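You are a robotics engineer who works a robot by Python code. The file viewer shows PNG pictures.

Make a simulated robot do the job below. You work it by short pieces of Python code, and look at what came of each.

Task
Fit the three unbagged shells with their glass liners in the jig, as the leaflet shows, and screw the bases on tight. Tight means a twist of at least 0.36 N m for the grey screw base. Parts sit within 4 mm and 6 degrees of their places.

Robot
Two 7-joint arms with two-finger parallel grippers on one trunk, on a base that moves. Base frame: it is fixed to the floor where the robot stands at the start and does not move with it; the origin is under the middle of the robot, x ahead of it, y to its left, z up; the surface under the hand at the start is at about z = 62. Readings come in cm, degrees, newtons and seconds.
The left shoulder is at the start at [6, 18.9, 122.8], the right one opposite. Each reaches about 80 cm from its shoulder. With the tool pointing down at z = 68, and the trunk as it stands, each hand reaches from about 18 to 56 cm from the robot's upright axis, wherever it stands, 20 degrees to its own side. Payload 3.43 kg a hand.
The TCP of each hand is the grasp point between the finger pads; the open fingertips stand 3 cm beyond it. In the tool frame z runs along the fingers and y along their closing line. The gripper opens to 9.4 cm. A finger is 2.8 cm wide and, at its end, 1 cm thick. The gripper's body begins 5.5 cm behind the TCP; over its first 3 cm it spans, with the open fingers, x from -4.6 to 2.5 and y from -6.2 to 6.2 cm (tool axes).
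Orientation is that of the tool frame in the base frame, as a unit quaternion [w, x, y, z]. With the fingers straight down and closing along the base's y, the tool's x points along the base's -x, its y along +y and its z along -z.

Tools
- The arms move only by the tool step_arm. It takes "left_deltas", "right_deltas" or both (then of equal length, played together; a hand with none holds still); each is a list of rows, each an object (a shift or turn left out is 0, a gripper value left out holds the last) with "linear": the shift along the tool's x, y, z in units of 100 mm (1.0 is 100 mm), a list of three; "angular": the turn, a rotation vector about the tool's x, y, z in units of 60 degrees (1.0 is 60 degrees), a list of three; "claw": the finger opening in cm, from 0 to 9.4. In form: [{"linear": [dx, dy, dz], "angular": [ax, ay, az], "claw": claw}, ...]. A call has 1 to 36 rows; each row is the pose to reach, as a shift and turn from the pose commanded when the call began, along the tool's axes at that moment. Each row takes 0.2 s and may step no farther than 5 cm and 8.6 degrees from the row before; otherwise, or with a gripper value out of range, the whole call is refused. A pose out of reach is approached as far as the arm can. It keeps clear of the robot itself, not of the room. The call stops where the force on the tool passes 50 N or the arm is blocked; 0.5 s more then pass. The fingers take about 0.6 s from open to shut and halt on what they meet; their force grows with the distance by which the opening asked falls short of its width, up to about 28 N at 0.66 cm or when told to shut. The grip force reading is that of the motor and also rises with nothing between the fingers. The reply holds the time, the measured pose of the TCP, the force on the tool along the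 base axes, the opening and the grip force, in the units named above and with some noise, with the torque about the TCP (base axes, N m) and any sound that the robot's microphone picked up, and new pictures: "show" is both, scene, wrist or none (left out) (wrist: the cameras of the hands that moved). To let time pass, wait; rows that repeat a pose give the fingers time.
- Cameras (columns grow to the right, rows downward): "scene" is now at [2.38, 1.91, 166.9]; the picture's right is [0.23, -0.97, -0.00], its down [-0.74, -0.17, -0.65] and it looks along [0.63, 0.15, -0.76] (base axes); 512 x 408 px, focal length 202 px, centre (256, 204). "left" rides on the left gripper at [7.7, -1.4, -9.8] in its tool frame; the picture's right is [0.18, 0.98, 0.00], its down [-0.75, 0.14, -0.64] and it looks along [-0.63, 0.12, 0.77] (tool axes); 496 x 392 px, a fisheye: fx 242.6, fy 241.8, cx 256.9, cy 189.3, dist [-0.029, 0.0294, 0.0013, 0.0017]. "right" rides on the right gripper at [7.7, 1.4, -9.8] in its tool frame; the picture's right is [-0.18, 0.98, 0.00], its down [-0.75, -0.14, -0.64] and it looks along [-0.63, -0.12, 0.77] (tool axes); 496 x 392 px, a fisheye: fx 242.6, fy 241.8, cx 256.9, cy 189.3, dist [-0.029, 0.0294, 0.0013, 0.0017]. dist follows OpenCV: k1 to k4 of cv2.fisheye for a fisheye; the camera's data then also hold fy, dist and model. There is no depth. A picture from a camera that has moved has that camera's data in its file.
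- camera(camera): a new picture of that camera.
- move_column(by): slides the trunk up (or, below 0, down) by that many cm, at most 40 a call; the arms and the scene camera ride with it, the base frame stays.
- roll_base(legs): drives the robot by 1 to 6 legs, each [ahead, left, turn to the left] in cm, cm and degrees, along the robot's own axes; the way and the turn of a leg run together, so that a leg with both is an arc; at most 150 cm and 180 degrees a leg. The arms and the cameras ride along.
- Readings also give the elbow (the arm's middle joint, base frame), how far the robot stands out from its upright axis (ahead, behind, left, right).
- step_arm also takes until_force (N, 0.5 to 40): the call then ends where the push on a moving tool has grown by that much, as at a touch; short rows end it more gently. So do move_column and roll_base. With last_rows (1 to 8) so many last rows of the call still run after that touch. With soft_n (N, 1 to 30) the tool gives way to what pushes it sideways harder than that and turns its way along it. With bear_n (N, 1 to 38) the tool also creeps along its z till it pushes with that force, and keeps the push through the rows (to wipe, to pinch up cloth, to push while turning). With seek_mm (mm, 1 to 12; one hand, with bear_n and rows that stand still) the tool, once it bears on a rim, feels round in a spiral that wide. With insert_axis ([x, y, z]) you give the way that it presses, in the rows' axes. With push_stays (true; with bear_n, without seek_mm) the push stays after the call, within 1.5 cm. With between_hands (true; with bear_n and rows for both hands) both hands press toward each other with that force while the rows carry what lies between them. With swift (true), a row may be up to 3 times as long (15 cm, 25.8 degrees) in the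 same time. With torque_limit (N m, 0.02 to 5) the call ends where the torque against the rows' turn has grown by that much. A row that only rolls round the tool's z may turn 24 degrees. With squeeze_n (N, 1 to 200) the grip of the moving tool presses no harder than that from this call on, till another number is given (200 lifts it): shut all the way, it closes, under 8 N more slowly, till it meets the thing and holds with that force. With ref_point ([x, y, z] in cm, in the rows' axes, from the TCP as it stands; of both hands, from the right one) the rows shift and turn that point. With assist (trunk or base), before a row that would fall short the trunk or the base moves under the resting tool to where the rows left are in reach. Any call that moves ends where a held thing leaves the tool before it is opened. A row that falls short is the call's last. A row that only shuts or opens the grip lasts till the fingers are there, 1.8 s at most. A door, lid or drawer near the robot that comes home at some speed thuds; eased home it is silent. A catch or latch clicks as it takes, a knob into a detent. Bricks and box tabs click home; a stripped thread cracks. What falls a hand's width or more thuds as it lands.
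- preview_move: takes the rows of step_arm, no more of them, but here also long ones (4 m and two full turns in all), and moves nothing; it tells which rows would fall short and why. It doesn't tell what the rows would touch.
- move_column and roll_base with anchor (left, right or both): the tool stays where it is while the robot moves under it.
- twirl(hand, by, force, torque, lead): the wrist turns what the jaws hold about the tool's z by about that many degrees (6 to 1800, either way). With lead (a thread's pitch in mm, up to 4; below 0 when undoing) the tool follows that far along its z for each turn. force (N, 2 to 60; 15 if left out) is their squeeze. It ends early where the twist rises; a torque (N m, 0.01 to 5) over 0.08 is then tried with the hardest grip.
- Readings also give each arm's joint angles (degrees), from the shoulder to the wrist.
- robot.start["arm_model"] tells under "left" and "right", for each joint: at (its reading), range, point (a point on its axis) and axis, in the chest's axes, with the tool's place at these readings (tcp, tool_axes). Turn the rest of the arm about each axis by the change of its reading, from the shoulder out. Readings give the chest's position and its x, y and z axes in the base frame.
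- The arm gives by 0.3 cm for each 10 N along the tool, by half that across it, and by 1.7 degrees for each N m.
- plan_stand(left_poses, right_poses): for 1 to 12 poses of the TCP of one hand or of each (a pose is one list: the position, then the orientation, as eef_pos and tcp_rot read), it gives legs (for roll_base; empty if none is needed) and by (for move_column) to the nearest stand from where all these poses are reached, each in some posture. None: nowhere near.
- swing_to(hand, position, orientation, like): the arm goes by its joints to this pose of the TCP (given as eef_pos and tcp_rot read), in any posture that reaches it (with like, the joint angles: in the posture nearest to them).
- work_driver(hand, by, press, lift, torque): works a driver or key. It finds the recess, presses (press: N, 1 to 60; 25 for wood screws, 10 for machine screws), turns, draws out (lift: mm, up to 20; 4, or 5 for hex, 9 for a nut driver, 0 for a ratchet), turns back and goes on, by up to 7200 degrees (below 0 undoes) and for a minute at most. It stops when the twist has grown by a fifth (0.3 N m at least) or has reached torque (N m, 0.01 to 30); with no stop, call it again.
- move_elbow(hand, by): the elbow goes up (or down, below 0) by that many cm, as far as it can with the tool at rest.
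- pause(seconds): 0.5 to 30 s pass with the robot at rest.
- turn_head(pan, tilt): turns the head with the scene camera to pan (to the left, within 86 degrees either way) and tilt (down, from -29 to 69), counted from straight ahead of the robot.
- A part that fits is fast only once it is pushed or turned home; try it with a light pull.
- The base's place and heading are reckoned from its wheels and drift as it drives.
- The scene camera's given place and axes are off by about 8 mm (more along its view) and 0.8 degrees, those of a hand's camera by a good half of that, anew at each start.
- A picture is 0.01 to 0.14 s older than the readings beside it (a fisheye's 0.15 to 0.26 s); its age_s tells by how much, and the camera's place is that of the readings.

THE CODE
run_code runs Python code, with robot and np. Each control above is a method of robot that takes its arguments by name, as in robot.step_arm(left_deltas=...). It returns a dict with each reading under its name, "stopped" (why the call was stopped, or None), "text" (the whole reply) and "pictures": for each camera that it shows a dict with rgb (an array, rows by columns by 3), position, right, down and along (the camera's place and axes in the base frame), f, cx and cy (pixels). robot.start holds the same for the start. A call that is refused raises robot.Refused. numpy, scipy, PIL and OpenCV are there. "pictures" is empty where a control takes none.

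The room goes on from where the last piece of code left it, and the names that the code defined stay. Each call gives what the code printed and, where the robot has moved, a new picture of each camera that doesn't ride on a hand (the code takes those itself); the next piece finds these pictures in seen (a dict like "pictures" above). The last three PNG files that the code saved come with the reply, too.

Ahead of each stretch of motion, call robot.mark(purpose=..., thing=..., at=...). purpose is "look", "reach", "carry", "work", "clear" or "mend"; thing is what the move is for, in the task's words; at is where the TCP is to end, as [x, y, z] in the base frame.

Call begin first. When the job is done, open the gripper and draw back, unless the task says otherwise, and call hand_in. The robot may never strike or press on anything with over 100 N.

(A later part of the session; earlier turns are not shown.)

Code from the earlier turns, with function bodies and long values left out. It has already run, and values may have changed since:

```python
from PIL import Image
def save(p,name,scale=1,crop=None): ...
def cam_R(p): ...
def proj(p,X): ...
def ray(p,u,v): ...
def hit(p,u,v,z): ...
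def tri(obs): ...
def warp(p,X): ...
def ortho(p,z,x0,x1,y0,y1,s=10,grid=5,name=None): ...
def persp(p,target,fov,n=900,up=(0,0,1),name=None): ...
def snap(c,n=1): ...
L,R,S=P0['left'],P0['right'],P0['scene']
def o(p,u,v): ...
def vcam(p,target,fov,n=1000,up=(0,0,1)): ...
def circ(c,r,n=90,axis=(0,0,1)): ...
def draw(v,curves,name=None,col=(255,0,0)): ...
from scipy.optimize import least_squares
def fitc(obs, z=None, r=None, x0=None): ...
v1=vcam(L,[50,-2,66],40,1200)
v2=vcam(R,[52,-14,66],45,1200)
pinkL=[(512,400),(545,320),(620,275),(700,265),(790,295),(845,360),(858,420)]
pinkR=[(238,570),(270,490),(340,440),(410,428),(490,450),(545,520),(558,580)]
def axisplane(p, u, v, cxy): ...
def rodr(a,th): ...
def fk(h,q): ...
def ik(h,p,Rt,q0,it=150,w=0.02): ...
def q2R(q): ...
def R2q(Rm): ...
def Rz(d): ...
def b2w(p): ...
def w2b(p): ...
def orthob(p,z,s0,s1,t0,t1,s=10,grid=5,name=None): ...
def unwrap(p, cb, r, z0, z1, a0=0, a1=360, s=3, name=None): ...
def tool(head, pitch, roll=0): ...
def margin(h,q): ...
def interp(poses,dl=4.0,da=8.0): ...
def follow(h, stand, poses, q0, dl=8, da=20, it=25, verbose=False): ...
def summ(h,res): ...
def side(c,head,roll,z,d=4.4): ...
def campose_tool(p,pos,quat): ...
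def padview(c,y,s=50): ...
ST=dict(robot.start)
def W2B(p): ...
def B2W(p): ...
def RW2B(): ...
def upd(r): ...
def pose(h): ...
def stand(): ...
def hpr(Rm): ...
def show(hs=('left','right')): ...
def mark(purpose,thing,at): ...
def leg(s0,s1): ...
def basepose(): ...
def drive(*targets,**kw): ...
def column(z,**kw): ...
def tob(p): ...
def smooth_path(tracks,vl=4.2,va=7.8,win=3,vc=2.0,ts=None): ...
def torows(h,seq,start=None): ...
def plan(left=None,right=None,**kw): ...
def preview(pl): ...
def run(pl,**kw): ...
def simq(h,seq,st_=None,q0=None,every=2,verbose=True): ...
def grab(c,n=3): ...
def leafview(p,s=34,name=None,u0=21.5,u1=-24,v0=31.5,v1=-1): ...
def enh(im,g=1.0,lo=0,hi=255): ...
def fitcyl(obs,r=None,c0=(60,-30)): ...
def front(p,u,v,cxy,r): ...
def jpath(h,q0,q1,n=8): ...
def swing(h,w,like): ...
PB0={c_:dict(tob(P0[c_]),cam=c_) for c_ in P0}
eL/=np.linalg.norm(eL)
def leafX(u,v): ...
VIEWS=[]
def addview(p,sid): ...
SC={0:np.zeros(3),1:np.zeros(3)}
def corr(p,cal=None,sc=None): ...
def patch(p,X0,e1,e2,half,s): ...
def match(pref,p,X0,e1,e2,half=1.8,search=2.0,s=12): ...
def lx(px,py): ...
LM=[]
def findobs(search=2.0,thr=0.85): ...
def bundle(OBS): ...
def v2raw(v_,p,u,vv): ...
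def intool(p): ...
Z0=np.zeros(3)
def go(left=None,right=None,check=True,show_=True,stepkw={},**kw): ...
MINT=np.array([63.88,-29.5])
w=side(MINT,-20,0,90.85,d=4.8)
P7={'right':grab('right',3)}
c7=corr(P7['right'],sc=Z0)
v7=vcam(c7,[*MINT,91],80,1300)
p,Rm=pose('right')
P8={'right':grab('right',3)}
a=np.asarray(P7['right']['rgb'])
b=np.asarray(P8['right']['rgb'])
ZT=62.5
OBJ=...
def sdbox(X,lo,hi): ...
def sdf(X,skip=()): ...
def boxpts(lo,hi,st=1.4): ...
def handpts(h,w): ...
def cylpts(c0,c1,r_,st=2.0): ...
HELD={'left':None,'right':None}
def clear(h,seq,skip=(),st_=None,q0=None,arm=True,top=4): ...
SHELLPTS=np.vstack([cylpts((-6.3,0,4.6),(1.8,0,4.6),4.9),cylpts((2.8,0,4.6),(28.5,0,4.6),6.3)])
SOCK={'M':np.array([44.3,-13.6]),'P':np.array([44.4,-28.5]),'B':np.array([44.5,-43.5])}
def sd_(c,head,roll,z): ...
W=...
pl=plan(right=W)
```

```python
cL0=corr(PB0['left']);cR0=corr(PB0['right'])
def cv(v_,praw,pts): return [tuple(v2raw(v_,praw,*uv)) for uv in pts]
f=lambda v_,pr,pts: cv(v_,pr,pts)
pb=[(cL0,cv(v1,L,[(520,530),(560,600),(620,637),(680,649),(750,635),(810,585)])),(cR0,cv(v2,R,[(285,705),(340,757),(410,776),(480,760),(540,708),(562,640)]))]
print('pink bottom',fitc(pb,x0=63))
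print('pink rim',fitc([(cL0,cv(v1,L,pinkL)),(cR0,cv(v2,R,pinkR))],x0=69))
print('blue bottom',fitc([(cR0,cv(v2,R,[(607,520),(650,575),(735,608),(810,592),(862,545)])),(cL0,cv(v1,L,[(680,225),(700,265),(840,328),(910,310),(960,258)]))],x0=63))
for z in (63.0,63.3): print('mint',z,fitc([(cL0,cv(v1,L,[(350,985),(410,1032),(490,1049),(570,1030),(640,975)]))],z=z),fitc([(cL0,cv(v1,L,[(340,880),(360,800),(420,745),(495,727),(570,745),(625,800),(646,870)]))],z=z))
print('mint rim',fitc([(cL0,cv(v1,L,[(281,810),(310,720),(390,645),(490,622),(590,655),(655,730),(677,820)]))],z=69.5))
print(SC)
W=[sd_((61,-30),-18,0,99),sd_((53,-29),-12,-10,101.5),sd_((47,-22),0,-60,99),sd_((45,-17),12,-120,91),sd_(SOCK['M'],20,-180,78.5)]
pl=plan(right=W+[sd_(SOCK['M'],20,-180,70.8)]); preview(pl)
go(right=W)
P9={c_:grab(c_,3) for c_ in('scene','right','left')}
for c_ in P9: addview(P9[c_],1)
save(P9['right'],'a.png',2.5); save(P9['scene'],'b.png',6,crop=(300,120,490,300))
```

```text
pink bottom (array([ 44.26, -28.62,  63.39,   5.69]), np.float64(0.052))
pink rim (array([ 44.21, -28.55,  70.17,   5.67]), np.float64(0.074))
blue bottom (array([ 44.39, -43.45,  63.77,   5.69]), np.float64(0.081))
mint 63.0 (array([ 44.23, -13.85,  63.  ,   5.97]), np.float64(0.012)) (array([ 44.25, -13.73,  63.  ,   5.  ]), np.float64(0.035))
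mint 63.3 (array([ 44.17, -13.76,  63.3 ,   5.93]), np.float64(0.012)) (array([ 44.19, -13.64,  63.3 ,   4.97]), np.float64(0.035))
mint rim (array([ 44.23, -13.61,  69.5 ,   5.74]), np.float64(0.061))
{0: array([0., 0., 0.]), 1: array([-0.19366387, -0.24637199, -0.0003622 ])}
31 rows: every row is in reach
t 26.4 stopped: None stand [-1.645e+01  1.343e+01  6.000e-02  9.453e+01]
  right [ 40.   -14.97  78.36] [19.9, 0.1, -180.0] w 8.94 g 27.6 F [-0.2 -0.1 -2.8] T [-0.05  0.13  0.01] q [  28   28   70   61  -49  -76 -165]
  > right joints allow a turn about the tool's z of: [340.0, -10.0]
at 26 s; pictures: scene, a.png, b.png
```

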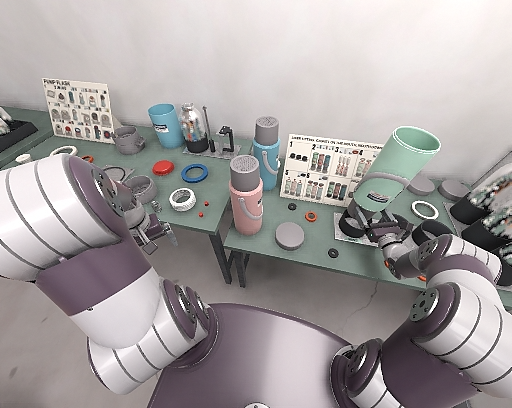

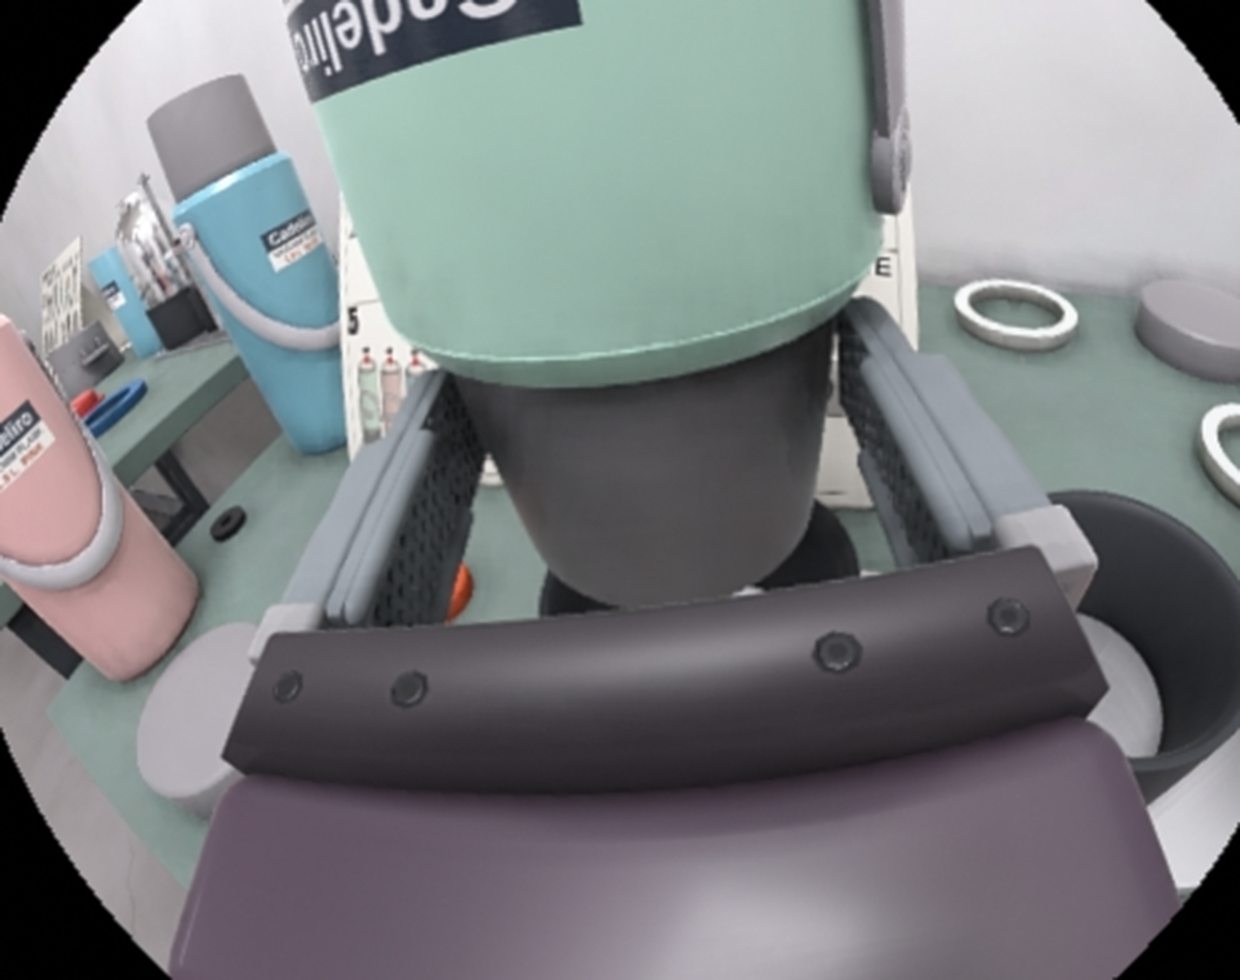

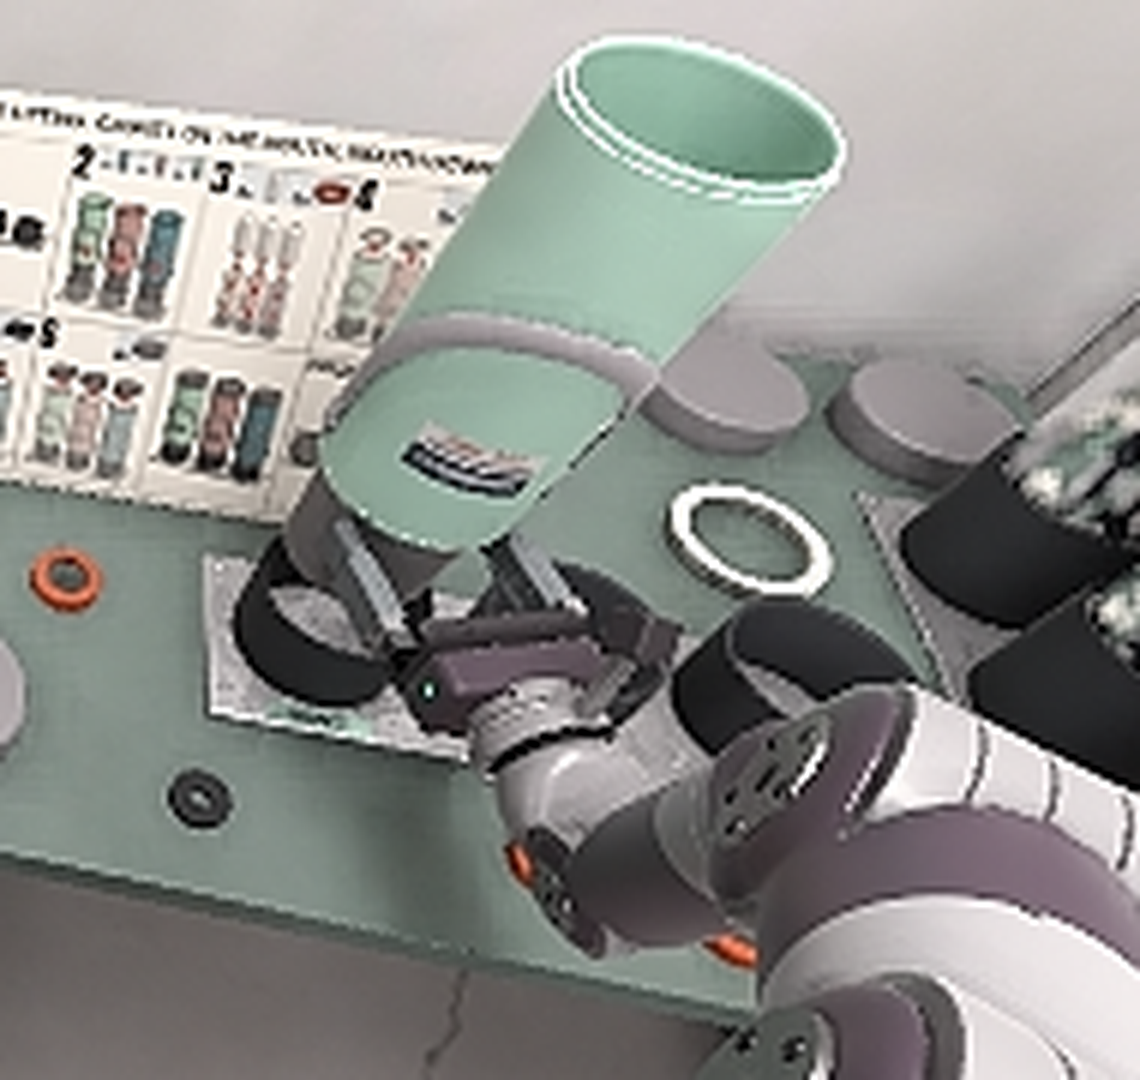

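```python
c9=corr(P9['right'],sc=Z0); s9=corr(P9['scene'],sc=Z0)
tp,Rt=pose('right'); C0=tp+Rt@[0,0,4.9]
v9=vcam(c9,C0+[0,0,1],90,1300)
def shellcurves(c,ax):
    # c: axis point at the cup's free end, ax: toward the open end
    return [circ(c+ax*h_,r_,axis=ax) for h_,r_ in[(0,4.66),(7.95,5.04),(9.07,5.98),(34.6,5.98)]]
cs=shellcurves(C0-[0,0,6.2],np.array([0,0,1.]))
sk=[circ([44.4,-13.45,70.1],5.68),circ([44.4,-28.35,70.1],5.68),circ([44.4,-13.45,63.3],5.75),circ([44.4,-28.35,63.3],5.75)]
draw(v9,cs+sk,'a.png')
vs9=vcam(s9,C0+[0,0,8],36,1300)
draw(vs9,cs+sk,'b.png')
```

```text
at 26 s; pictures: a.png, b.png
```

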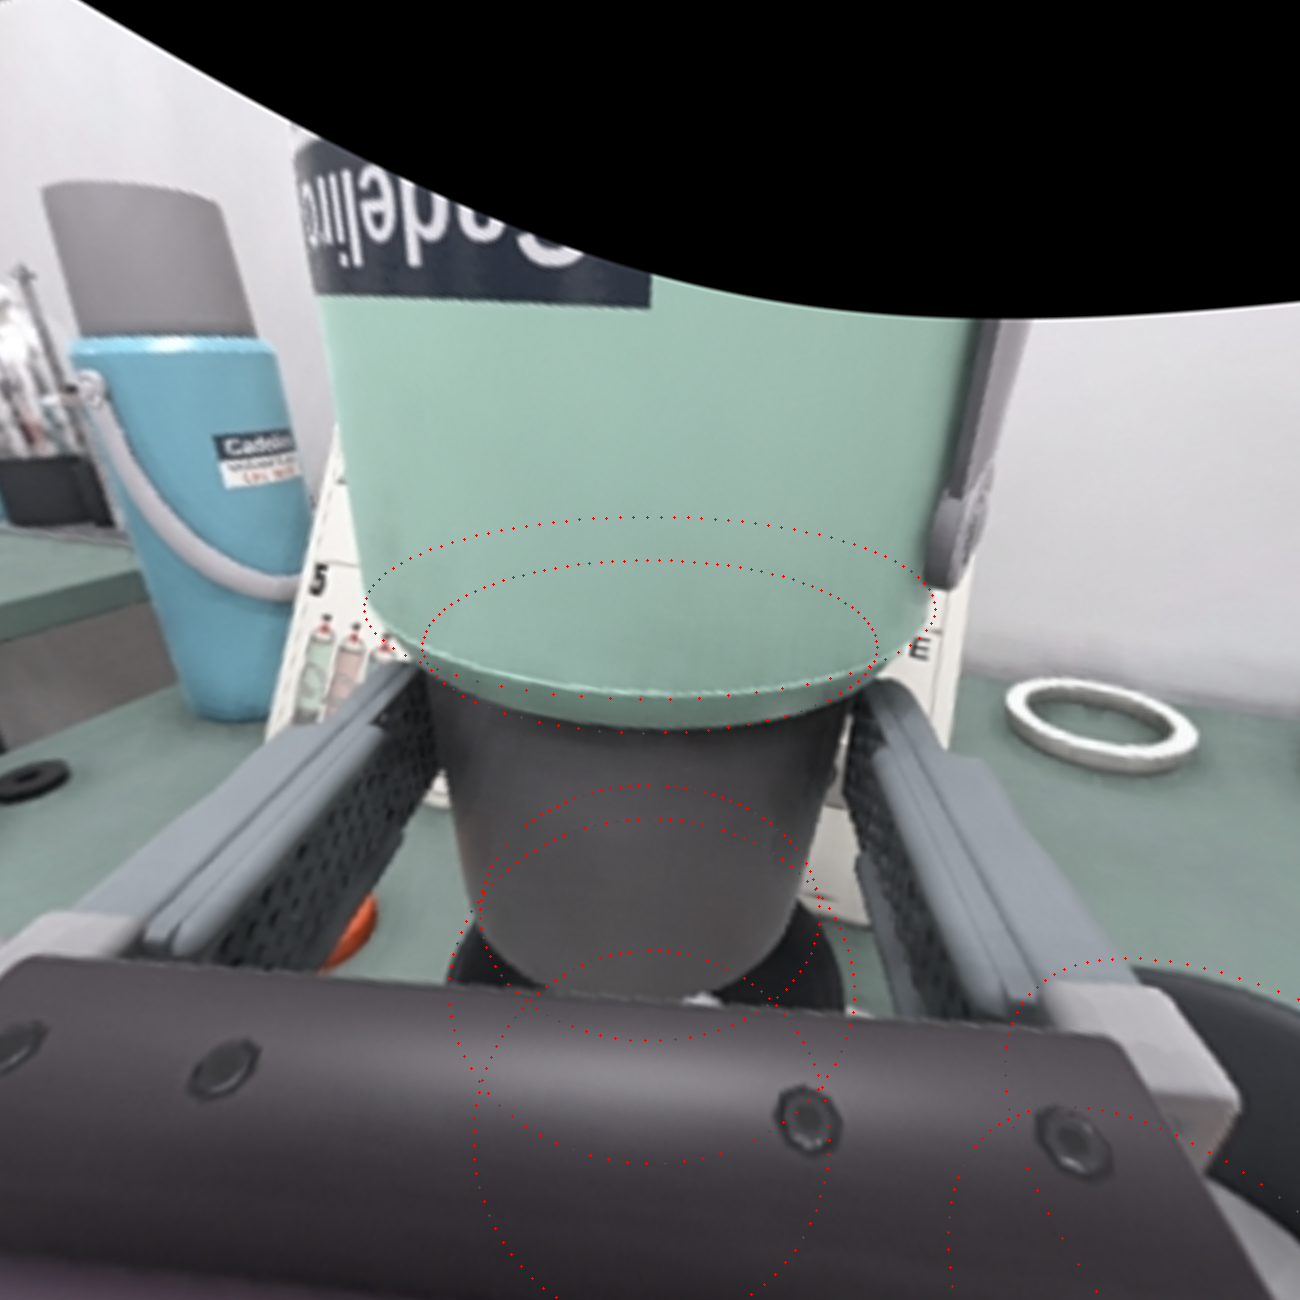

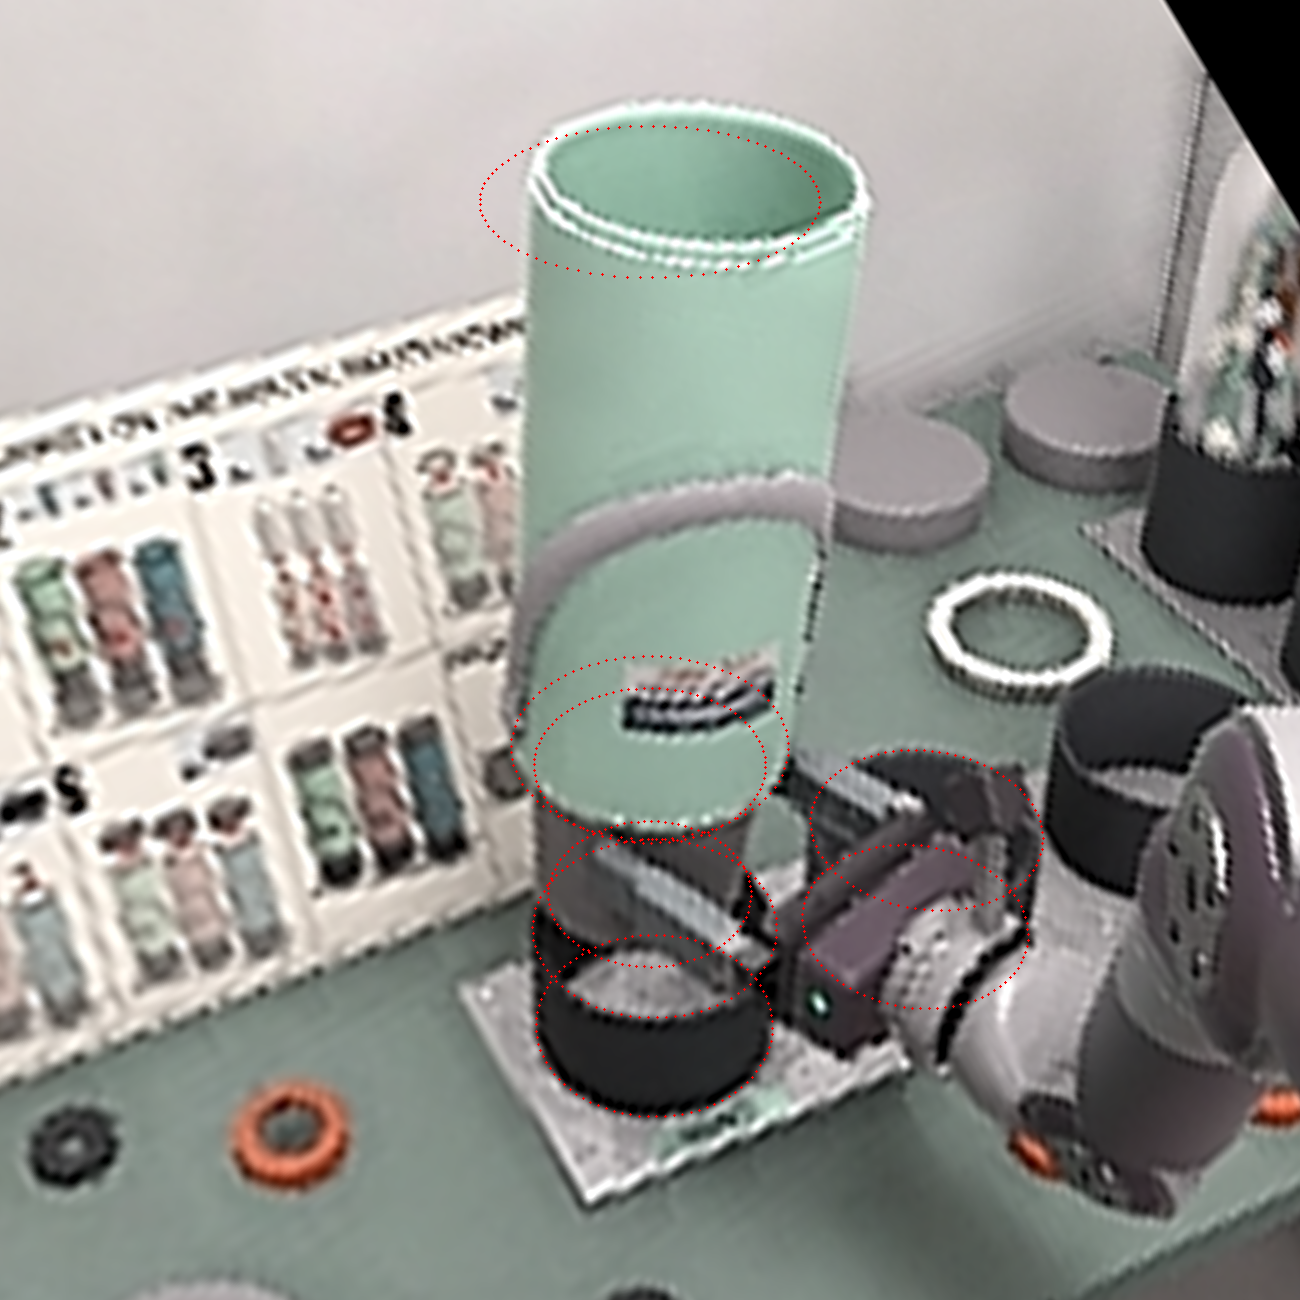

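```python
SHP=np.array([(0,4.66),(7.95,5.04),(9.07,5.98),(34.6,5.98)])
def fitrev(prof,sil,cir,c0,ax0,fixax=False,prior=None):
    # sil: [(cam,pts)], cir: [(cam,h,r,pts)]
    ax0=np.asarray(ax0,float); u=np.cross(ax0,[1,0,0]);u/=np.linalg.norm(u);w_=np.cross(ax0,u)
    def un(q):
        a=ax0+(0 if fixax else q[3]*u+q[4]*w_); return q[:3],a/np.linalg.norm(a)
    def res(q):
        c,a=un(q);out=[]
        for p,pts in sil:
            for uv in pts:
                o_=np.asarray(p['position']);d=ray(p,*uv);n=np.cross(d,a);n/=np.linalg.norm(n);dist=(c-o_)@n
                A=np.array([d,-a,n]).T;t=np.linalg.solve(A,c-o_)
                out.append(abs(dist)-np.interp(t[1],prof[:,0],prof[:,1]))
        for p,h_,r_,pts in cir:
            Cc=circ(c+a*h_,r_,721,a)
            for uv in pts:
                o_=np.asarray(p['position']);d=ray(p,*uv);V=Cc-o_;D=V-np.outer(V@d,d);n2=(D**2).sum(1);i=n2.argmin()
                tg=Cc[(i+1)%720]-Cc[(i-1)%720];nn=np.cross(d,tg);nn/=np.linalg.norm(nn);out.append(V[i]@nn)
        return np.r_[out,(q[:3]-c0)*(prior if prior is not None else 0.003),q[3:]*0.01]
    s=least_squares(res,np.r_[c0,0,0],diff_step=None,x_scale=[1,1,1,.05,.05]); c,a=un(s.x)
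    print('fit',c.round(2),a.round(4),'tilt',np.degrees(np.arccos(abs(a[2]))).round(2),'res',np.round(s.fun[:-5],2))
    return c,a
cS,aS=fitrev(SHP,[(vs9,[(527,300),(521,480),(853,300),(835,450)]),(v9,[(318,300),(340,440),(362,580),(445,770),(470,900),(835,760),(800,895)])],
  [(vs9,34.6,5.98,[(532,172),(580,120),(680,99),(790,124),(858,177)]),(v9,9.07,5.98,[(400,637),(500,677),(650,695),(760,690),(850,670)])],C0-[0,0,6.2],[0,0,1.])
tp,Rt=pose('right'); print('in tool',(Rt.T@(cS-tp)).round(2),(Rt.T@aS).round(3))
print('socket by wrist',fitc([(v9,[(447,980),(458,945),(473,922),(803,905),(830,945),(845,1005)])],z=69.8,r=5.7),fitc([(v9,[(1140,967),(1220,980),(1295,1010)])],z=69.8,r=5.7))
```

```text
fit [ 44.78 -12.74  72.71] [-0.0196 -0.0673  0.9975] tilt 4.02 res [-0.02 -0.03 -0.09  0.06 -0.01 -0.02  0.03 -0.03 -0.12 -0.15 -0.07  0.03
 -0.16 -0.44 -0.19  0.17 -0.18 -0.21 -0.17 -0.12 -0.06]
in tool [-5.64 -0.46  5.25] [ 0.998  0.056 -0.043]
socket by wrist (array([ 43.47, -13.65,  69.8 ,   5.7 ]), np.float64(0.086)) (array([ 44.35, -28.28,  69.8 ,   5.7 ]), np.float64(0.043))
at 26 s; pictures: none, as the robot has not moved
```

```python
def surf(p,uv,c,a,r_):
    o_=np.asarray(p['position']);d=ray(p,*uv);w_=o_-c;dp=d-(d@a)*a;wp=w_-(w_@a)*a
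    A=dp@dp;b=2*dp@wp;cc=wp@wp-r_*r_;t=(-b-np.sqrt(b*b-4*A*cc))/(2*A);X=o_+t*d-c;n=X-(X@a)*a
    return X@a,n/np.linalg.norm(n)
def az(n): return np.degrees(np.arctan2(n[1],n[0]))%360
h_,n_=surf(v9,(651,307),cS,aS,5.98); print('label edge',h_,az(n_),'centre',az(n_)-32.5)
print([ (round(x[0],1),round(az(x[1]),1)) for x in [surf(vs9,uv,cS,aS,5.98) for uv in[(624,728),(773,700)]]])
def align(a,b):
    v_=np.cross(a,b);return rodr(v_,np.arcsin(np.linalg.norm(v_))) if np.linalg.norm(v_)>1e-9 else np.eye(3)
def placer(h,c,a,yaw=0):
    tp,Rt=pose(h); ct=Rt.T@(c-tp); Rn=Rz(yaw)@align(a,np.array([0,0,1.]))@Rt
    return lambda X:(np.asarray(X,float)-Rn@ct,Rn)
put=placer('right',cS,aS,yaw=0)
print(put([44.25,-13.55,66.4])[0],hpr(put([0,0,0])[1]))
ct=Rt.T@(cS-tp);at=Rt.T@aS
HELD['right']=None
pl=plan(right=[put([44.25,-13.55,71.5]),put([44.25,-13.55,66.4])],vl=1.5)
clear('right',pl['right']);preview(pl)
draw(v9,shellcurves(cS,aS),'a.png');
```

```text
label edge 13.71171442013568 201.89899045710797 centre 169.39899045710797
[(np.float64(14.1), np.float64(140.2)), (np.float64(14.4), np.float64(202.8))]
[ 39.58831981 -15.38525485  72.27655358] (np.float64(19.8), np.float64(2.4), np.float64(176.8))
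right clearance [(1.0, 'hand', 'sockM', 7), (2.7, 'hand', 'sockP', 7), (4.8, 'hand', 'g2', 7), (5.1, 'hand', 'table', 7)]
   ik err 0.0 min margin 3 min|J6| 75 end q [  29   39   74   49  -51  -75 -169]
8 rows: every row is in reach
at 26 s; pictures: scene, a.png
```

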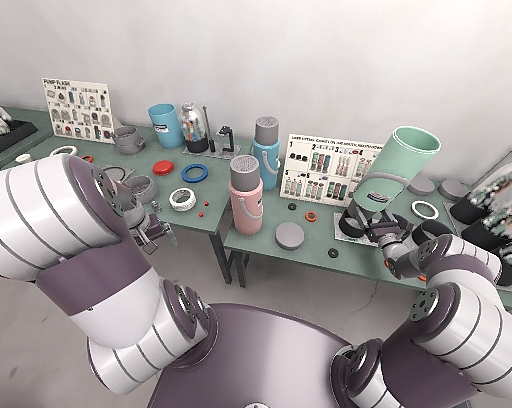

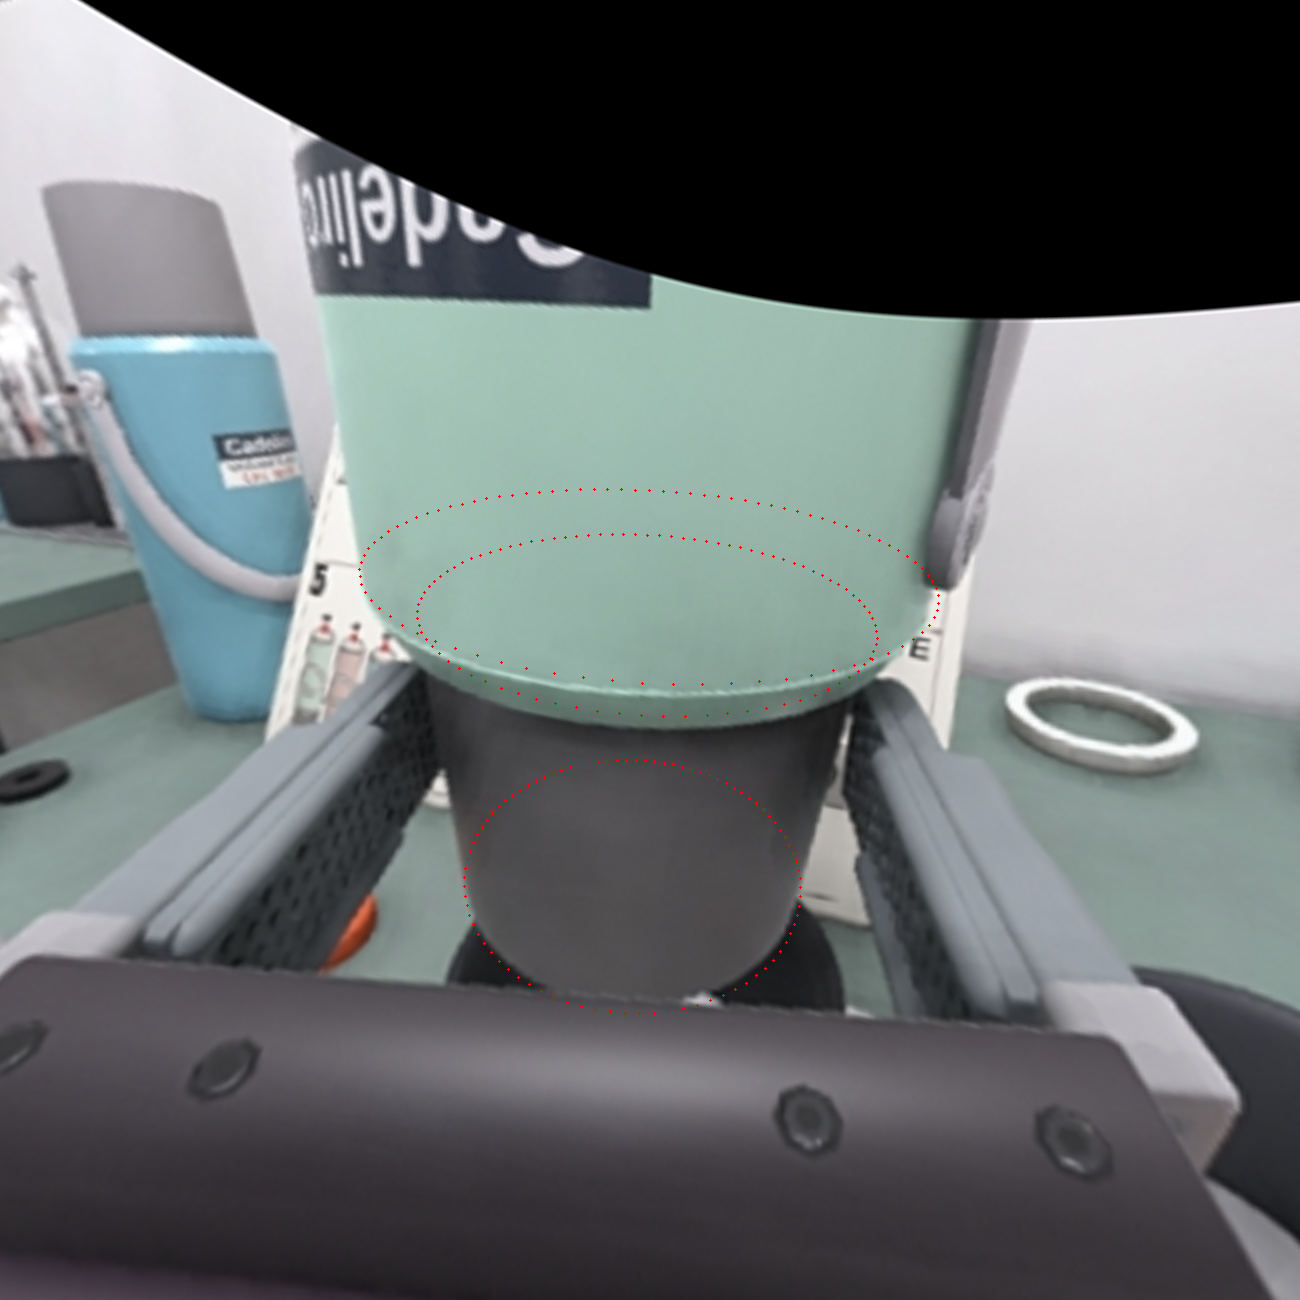

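```python
cS2=cS-aS*0.2
put=placer('right',cS2,aS,yaw=8)
pl=plan(right=[put([44.25,-13.55,71.0]),put([44.25,-13.55,66.0])],vl=1.2,va=3)
clear('right',pl['right'])
go(right=[put([44.25,-13.55,71.0]),put([44.25,-13.55,66.0])],vl=1.2,va=3,stepkw=dict(until_force=5))
P10={c_:grab(c_,3) for c_ in('scene','right')}
save(P10['right'],'a.png',2.5); save(P10['scene'],'b.png',6,crop=(300,120,490,300))
```

```text
right clearance [(0.8, 'hand', 'sockM', 10), (1.8, 'hand', 'sockP', 7), (4.5, 'hand', 'g2', 10), (4.8, 'wrist', 'g2', 10)]
   ik err 0.0 min margin 8 min|J6| 75 end q [  32   44   71   41  -63  -76 -162]
t 29.8 stopped: None stand [-1.649e+01  1.347e+01  6.000e-02  9.445e+01]
  right [ 39.95 -15.99  72.07] [28.0, 2.3, 176.7] w 8.94 g 28.1 F [-0.9  0.5 -2.6] T [-0.02  0.15  0.06] q [  32   46   64   49  -62  -77 -164]
  > right joints allow a turn about the tool's z of: [350.0, -10.0]
at 30 s; pictures: scene, a.png, b.png
```

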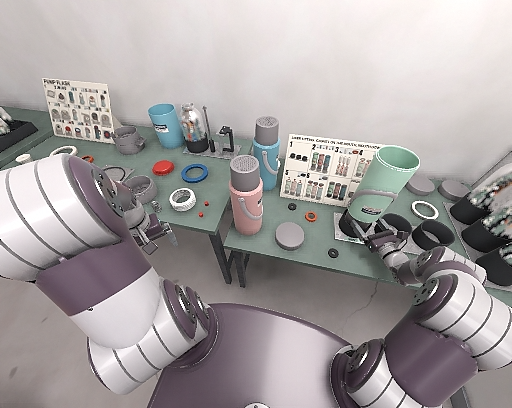

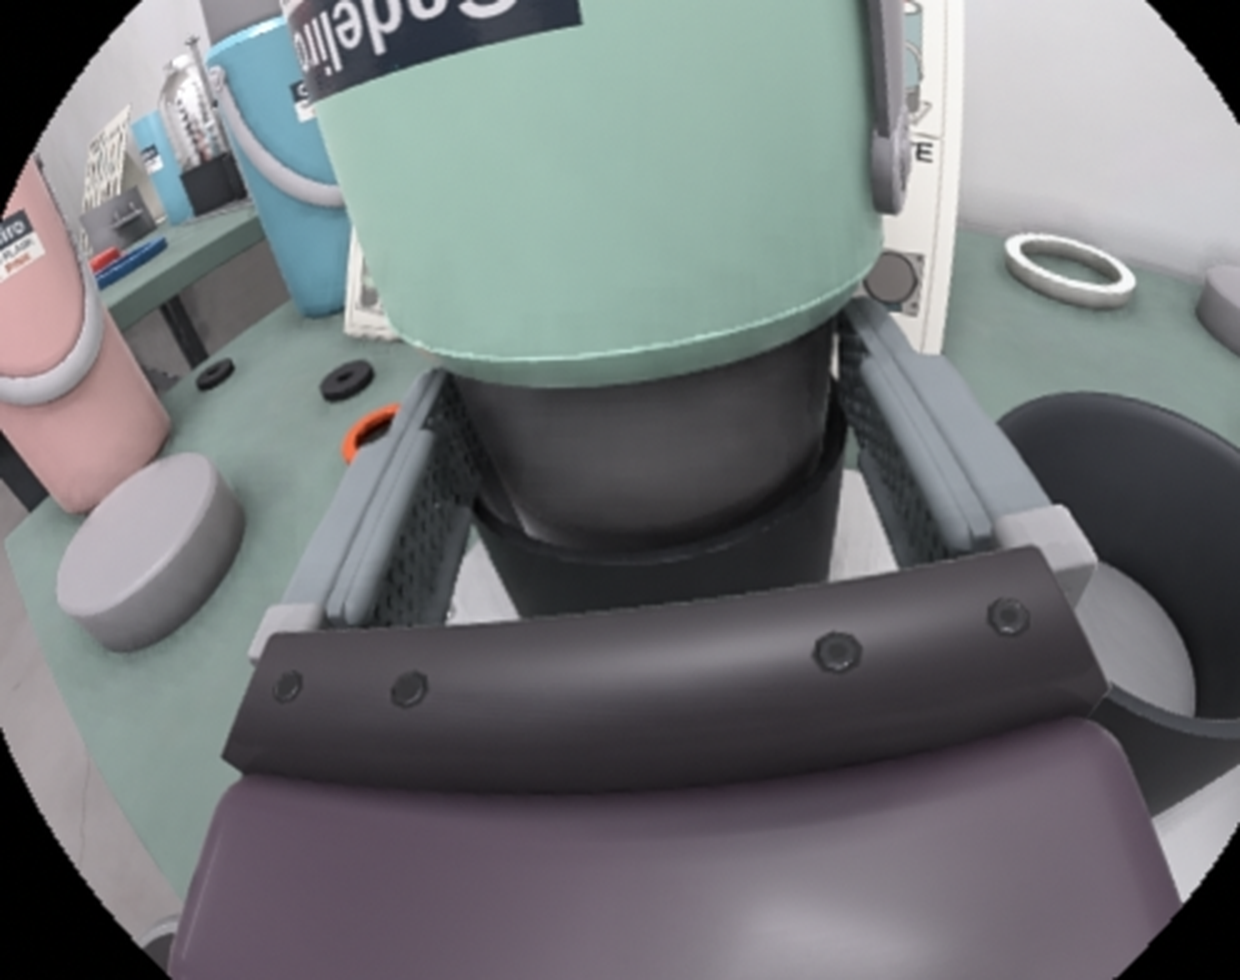

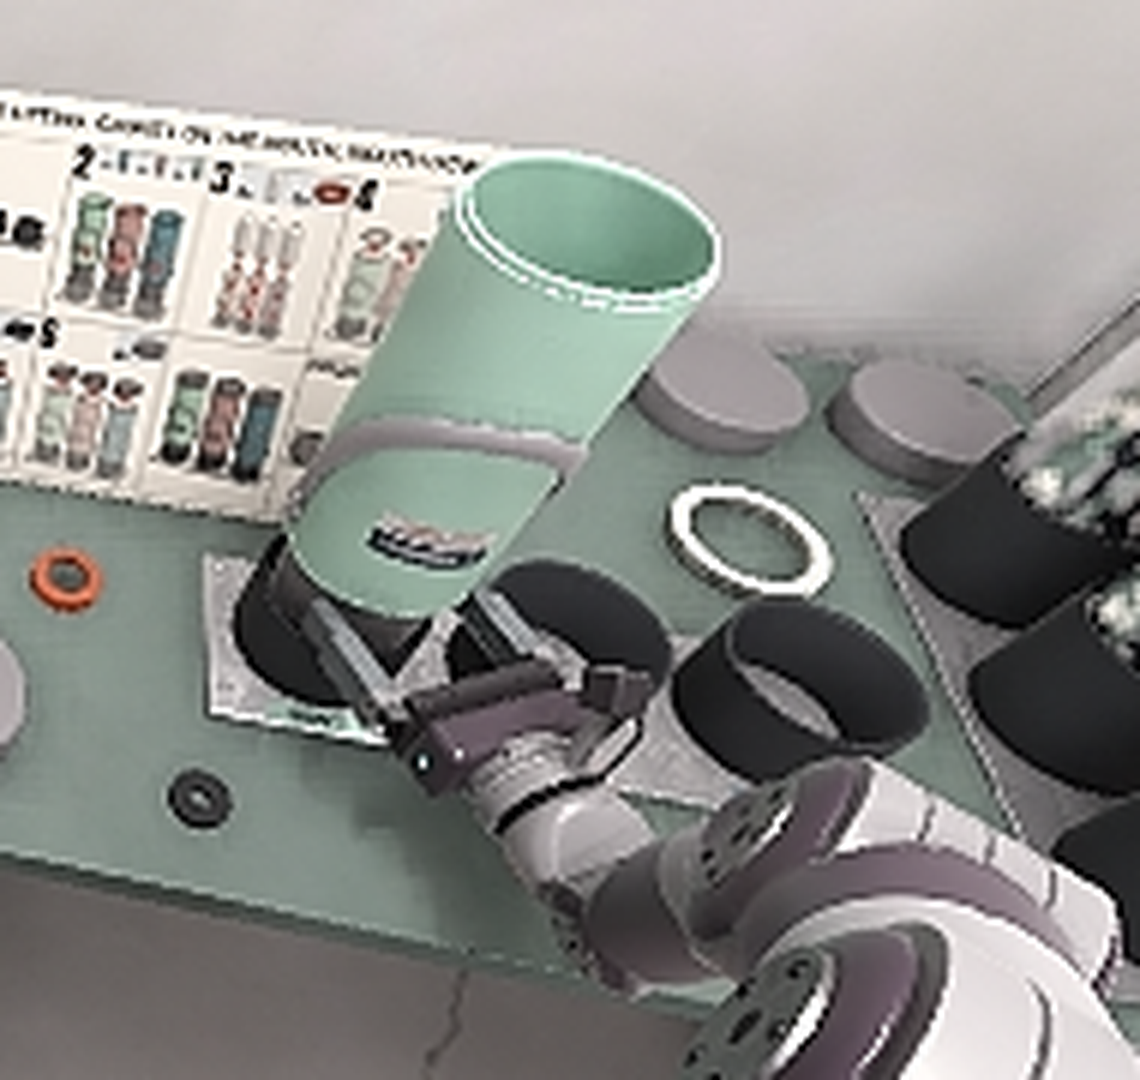

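```python
p,Rm=pose('right'); zt=Rm[:,2].copy(); zt[2]=0
p1=p-[0,0,0.35]-zt*0.15
seq=[(p+(p1-p)*0.6,Rm,8.2),(p1,Rm,8.2),(p1,Rm,9.4)]+[(p1-zt*d_,Rm,9.4) for d_ in(0.15,0.5,1.0,1.7,2.7,4.0,5.2,6.0)]
mark('clear','mint shell',seq[-1][0])
run({'right':seq});show(['right'])
P11={c_:grab(c_,3) for c_ in('scene','right')}
c11=corr(P11['right'],sc=Z0); s11=corr(P11['scene'],sc=Z0)
cs=shellcurves(np.array([44.25,-13.55,63.2]),np.array([0,0,1.]))+[circ([44.25,-13.55,70],5.68)]
v11=vcam(c11,[44.3,-13.5,72],70,1200);draw(v11,cs,'a.png')
vs11=vcam(s11,[44.3,-13.5,80],36,1200);draw(vs11,cs,'b.png');
```

```text
t 33.1 stopped: None stand [-1.653e+01  1.346e+01  6.000e-02  9.445e+01]
  right [ 34.55 -18.95  71.85] [28.0, 2.1, 176.7] w 9.4 g 0.0 F [ 0.9 -0.3  0.2] T [ 0.03 -0.03  0.01] q [  41   42   68   52  -70  -82 -167]
  > right joints allow a turn about the tool's z of: [350.0, -10.0]
at 35 s; pictures: scene, a.png, b.png
```

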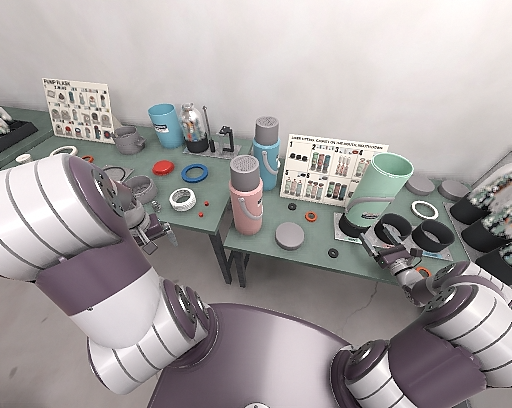

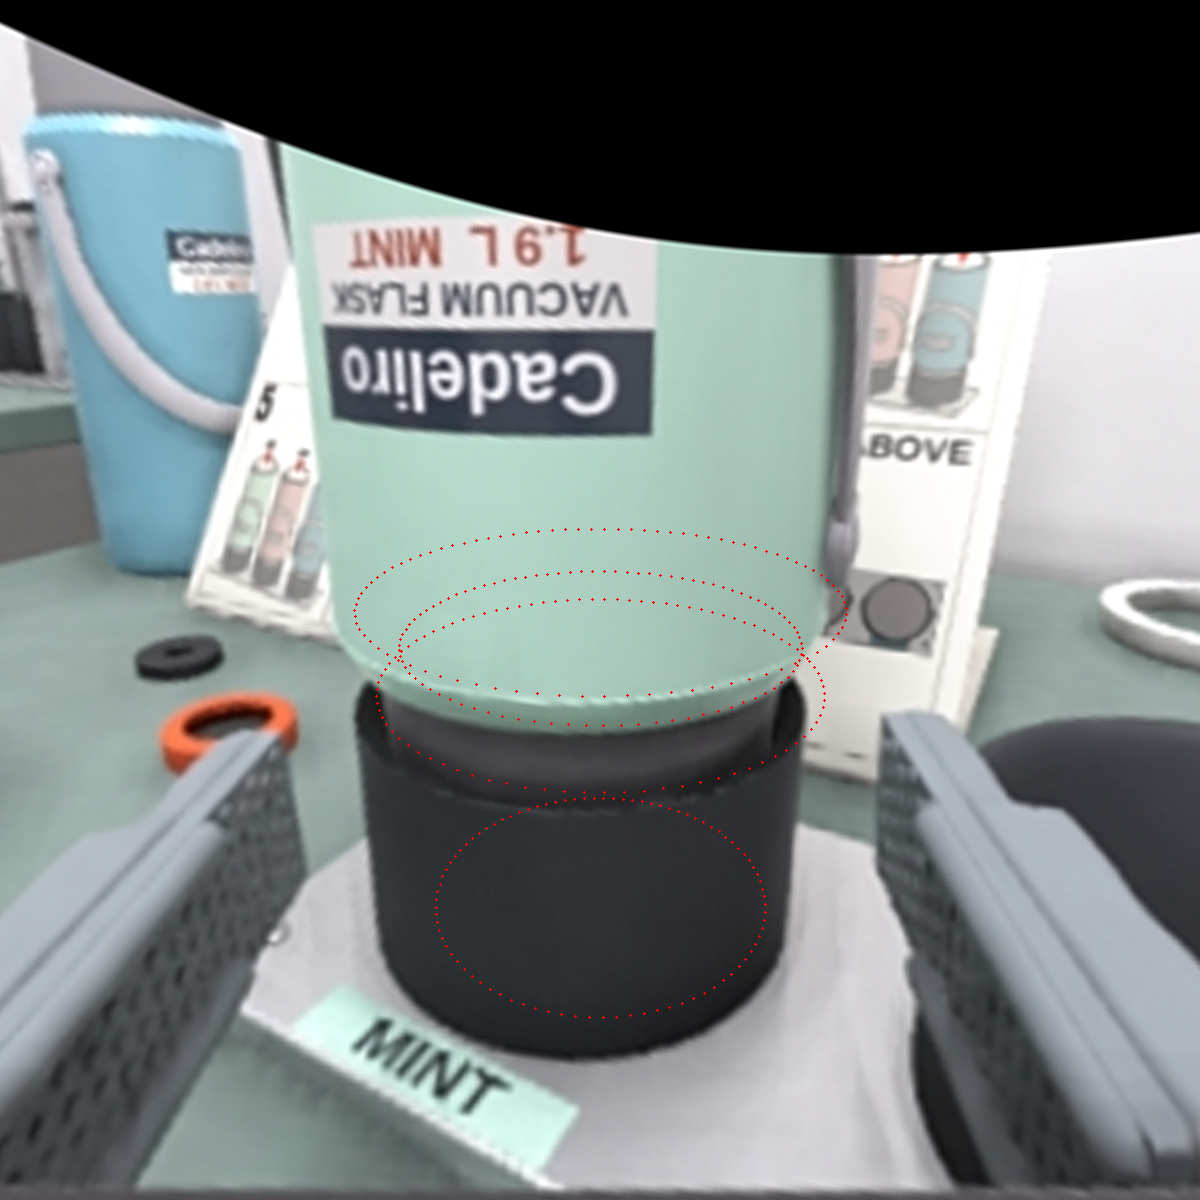

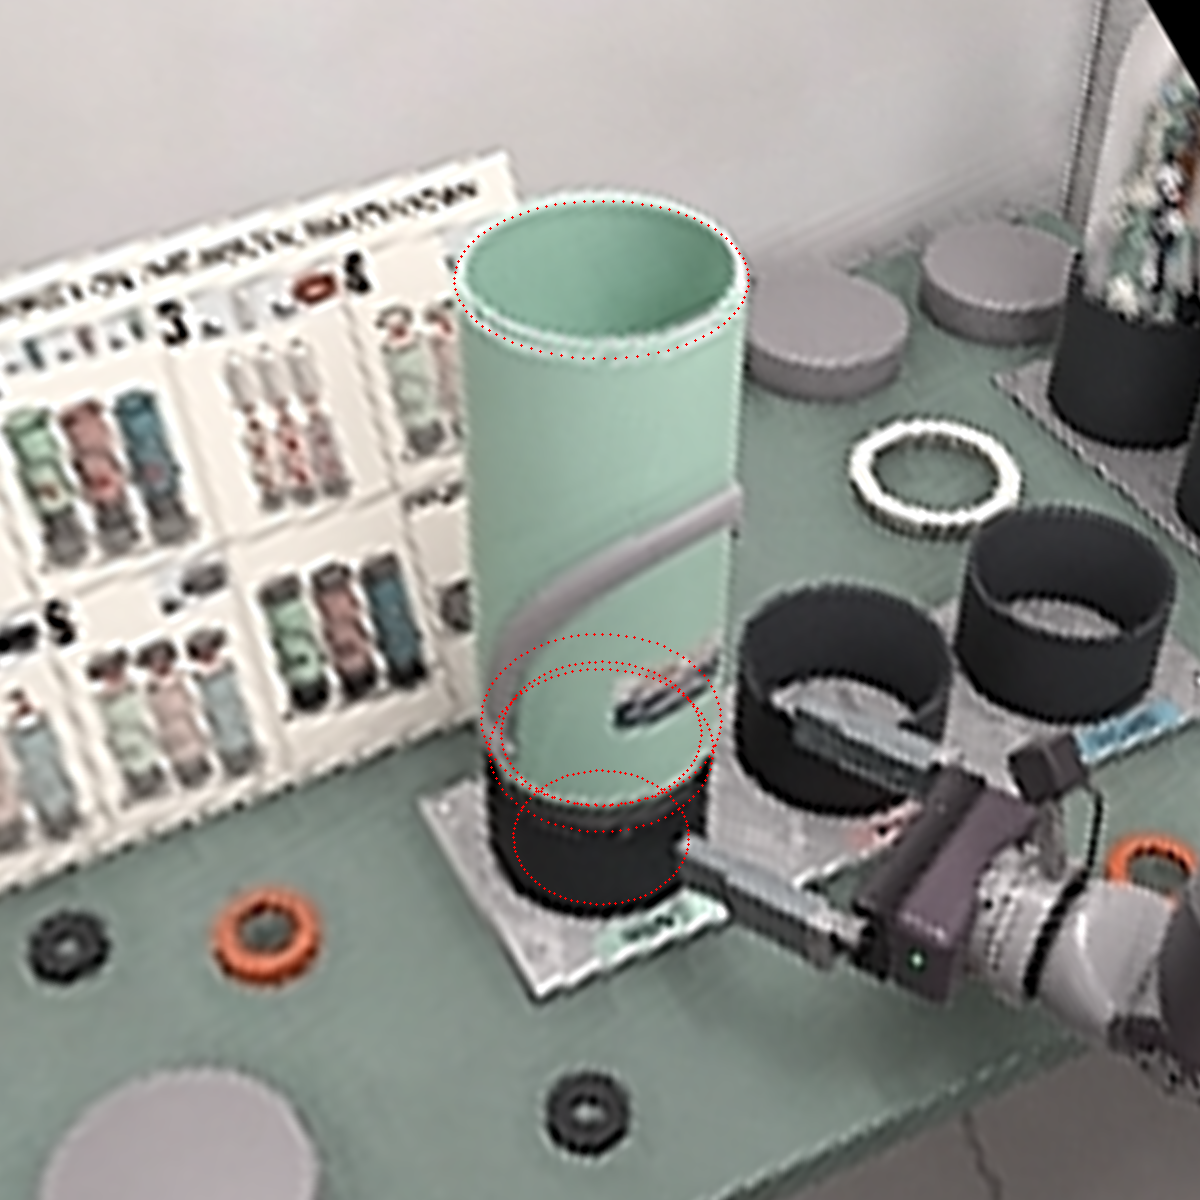

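```python
for PP in (P10,P11):
    for c_ in PP: addview(PP[c_],1)
def findobs(search=2.0,thr=0.85,minc=0.25):
    OBS=[]
    for li,l in enumerate(LM):
        pr=corr(VIEWS[l['ref']]); n=np.cross(l['e1'],l['e2']); d=ray(pr,*l['ruv']); X0=pr['position']+d*((l['X']-pr['position'])@n)/(d@n)
        OBS.append((li,l['ref'],l['ruv']))
        for vi,p in enumerate(VIEWS):
            if vi==l['ref']: continue
            q=corr(p); uv=proj(q,X0); w_=X0-q['position']; cosv=abs(w_@n)/np.linalg.norm(w_)
            if not(8<uv[0]<q['rgb'].shape[1]-8 and 8<uv[1]<q['rgb'].shape[0]-8) or w_@q['along']<0 or cosv<(0.6 if l['half']>2.5 else minc): continue
            X,sc=match(pr,q,X0,l['e1'],l['e2'],l['half'],search)
            if X is not None and sc>thr: OBS.append((li,vi,proj(q,X)))
    return OBS
OBS=findobs(1.0,0.82); print(np.bincount([o_[1] for o_ in OBS])); bundle(OBS)
c11=corr(P11['right'],sc=Z0)
print(fitc([(c11,cv(v11,dict(corr(P11['right'],sc=Z0),**{k_:v11['position'] for k_ in ['position']}),[(355,722),(420,790),(580,812),(740,780),(806,715)]))],z=69.9,r=5.68))
cM=np.array([44.2,-13.1,63.1]);up=np.array([0,0,1.])
print([(round(x[0],1),round(az(x[1]),1)) for x in [surf(v11,uv,cM,up,5.98) for uv in[(333,418),(651,435)]]])
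```

```text
[11 31 18 18  8  1 14  0 22 18 11 16  6 13  0  0 15  0 14  4]
scene [-0.12 -0.27  0.6  -0.55 -0.71 -0.32] [0.37 0.43 0.23 0.24 0.22 0.14]
left [ 0.35 -0.32  0.    0.07  0.29 -0.41] [0.16 0.15 0.11 0.18 0.16 0.13]
right [ 0.    0.04  0.72  0.12 -0.25  0.18] [0.08 0.09 0.07 0.16 0.1  0.11]
stand 1 [-0.16 -0.04 -0.04] [0.12 0.18 0.13]
{0: 0.13, 1: 0.09, 2: 0.07, 3: 0.15, 4: 0.16, 5: 0.05, 6: 0.15, 8: 0.1, 9: 0.13, 10: 0.05, 11: 0.07, 12: 0.06, 13: 0.08, 16: 0.11, 18: 0.07, 19: 0.07}
(array([ 43.75, -13.34,  69.9 ,   5.68]), np.float64(0.063))
[(np.float64(13.9), np.float64(156.5)), (np.float64(13.9), np.float64(223.0))]
at 35 s; pictures: none, as the robot has not moved
```

```python
OBJ['mint']=(44.2,-13.5,6.8,69,97.9); HELD['right']=None
PINK=np.array([35.5,31.8])
W=[(np.array([30,-15,79]),tool(32,0,-140)),(np.array([27.5,2,87]),tool(48,0,-70)),side(PINK,65,0,90.85,d=11)]
pl=plan(right=W); clear('right',pl['right']); 
mark('reach','pink shell',side(PINK,65,0,90.85,d=4.8)[0])
go(right=W)
P12={c_:grab(c_,3) for c_ in('scene','right','left')}
c12=corr(P12['right'],sc=Z0)
v12=vcam(c12,[*PINK,90],65,1200)
def upcurves(c): return [circ([*c,89.25],5.04),circ([*c,97.2],4.66),circ([*c,88.13],5.98)]
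draw(v12,upcurves(PINK),'a.png');
```

```text
right clearance [(2.2, 'hand', 'sockP', 0), (2.4, 'hand', 'mint', 3), (2.5, 'hand', 'pink', 26), (3.8, 'hand', 'sockM', 0)]
   ik err 0.0 min margin 7 min|J6| 78 end q [-15  25  30 106 -52 -78  15]
t 41.6 stopped: None stand [-1.658e+01  1.361e+01  6.000e-02  9.448e+01]
  right [30.93 21.88 90.62] [64.7, 0.2, -0.1] w 9.4 g 0.0 F [ 0.4 -0.1  0.6] T [-0.02 -0.   -0.02] q [-15  20  38 100 -52 -76  16]
  > right joints allow a turn about the tool's z of: [160.0, -200.0]
at 42 s; pictures: scene, a.png
```

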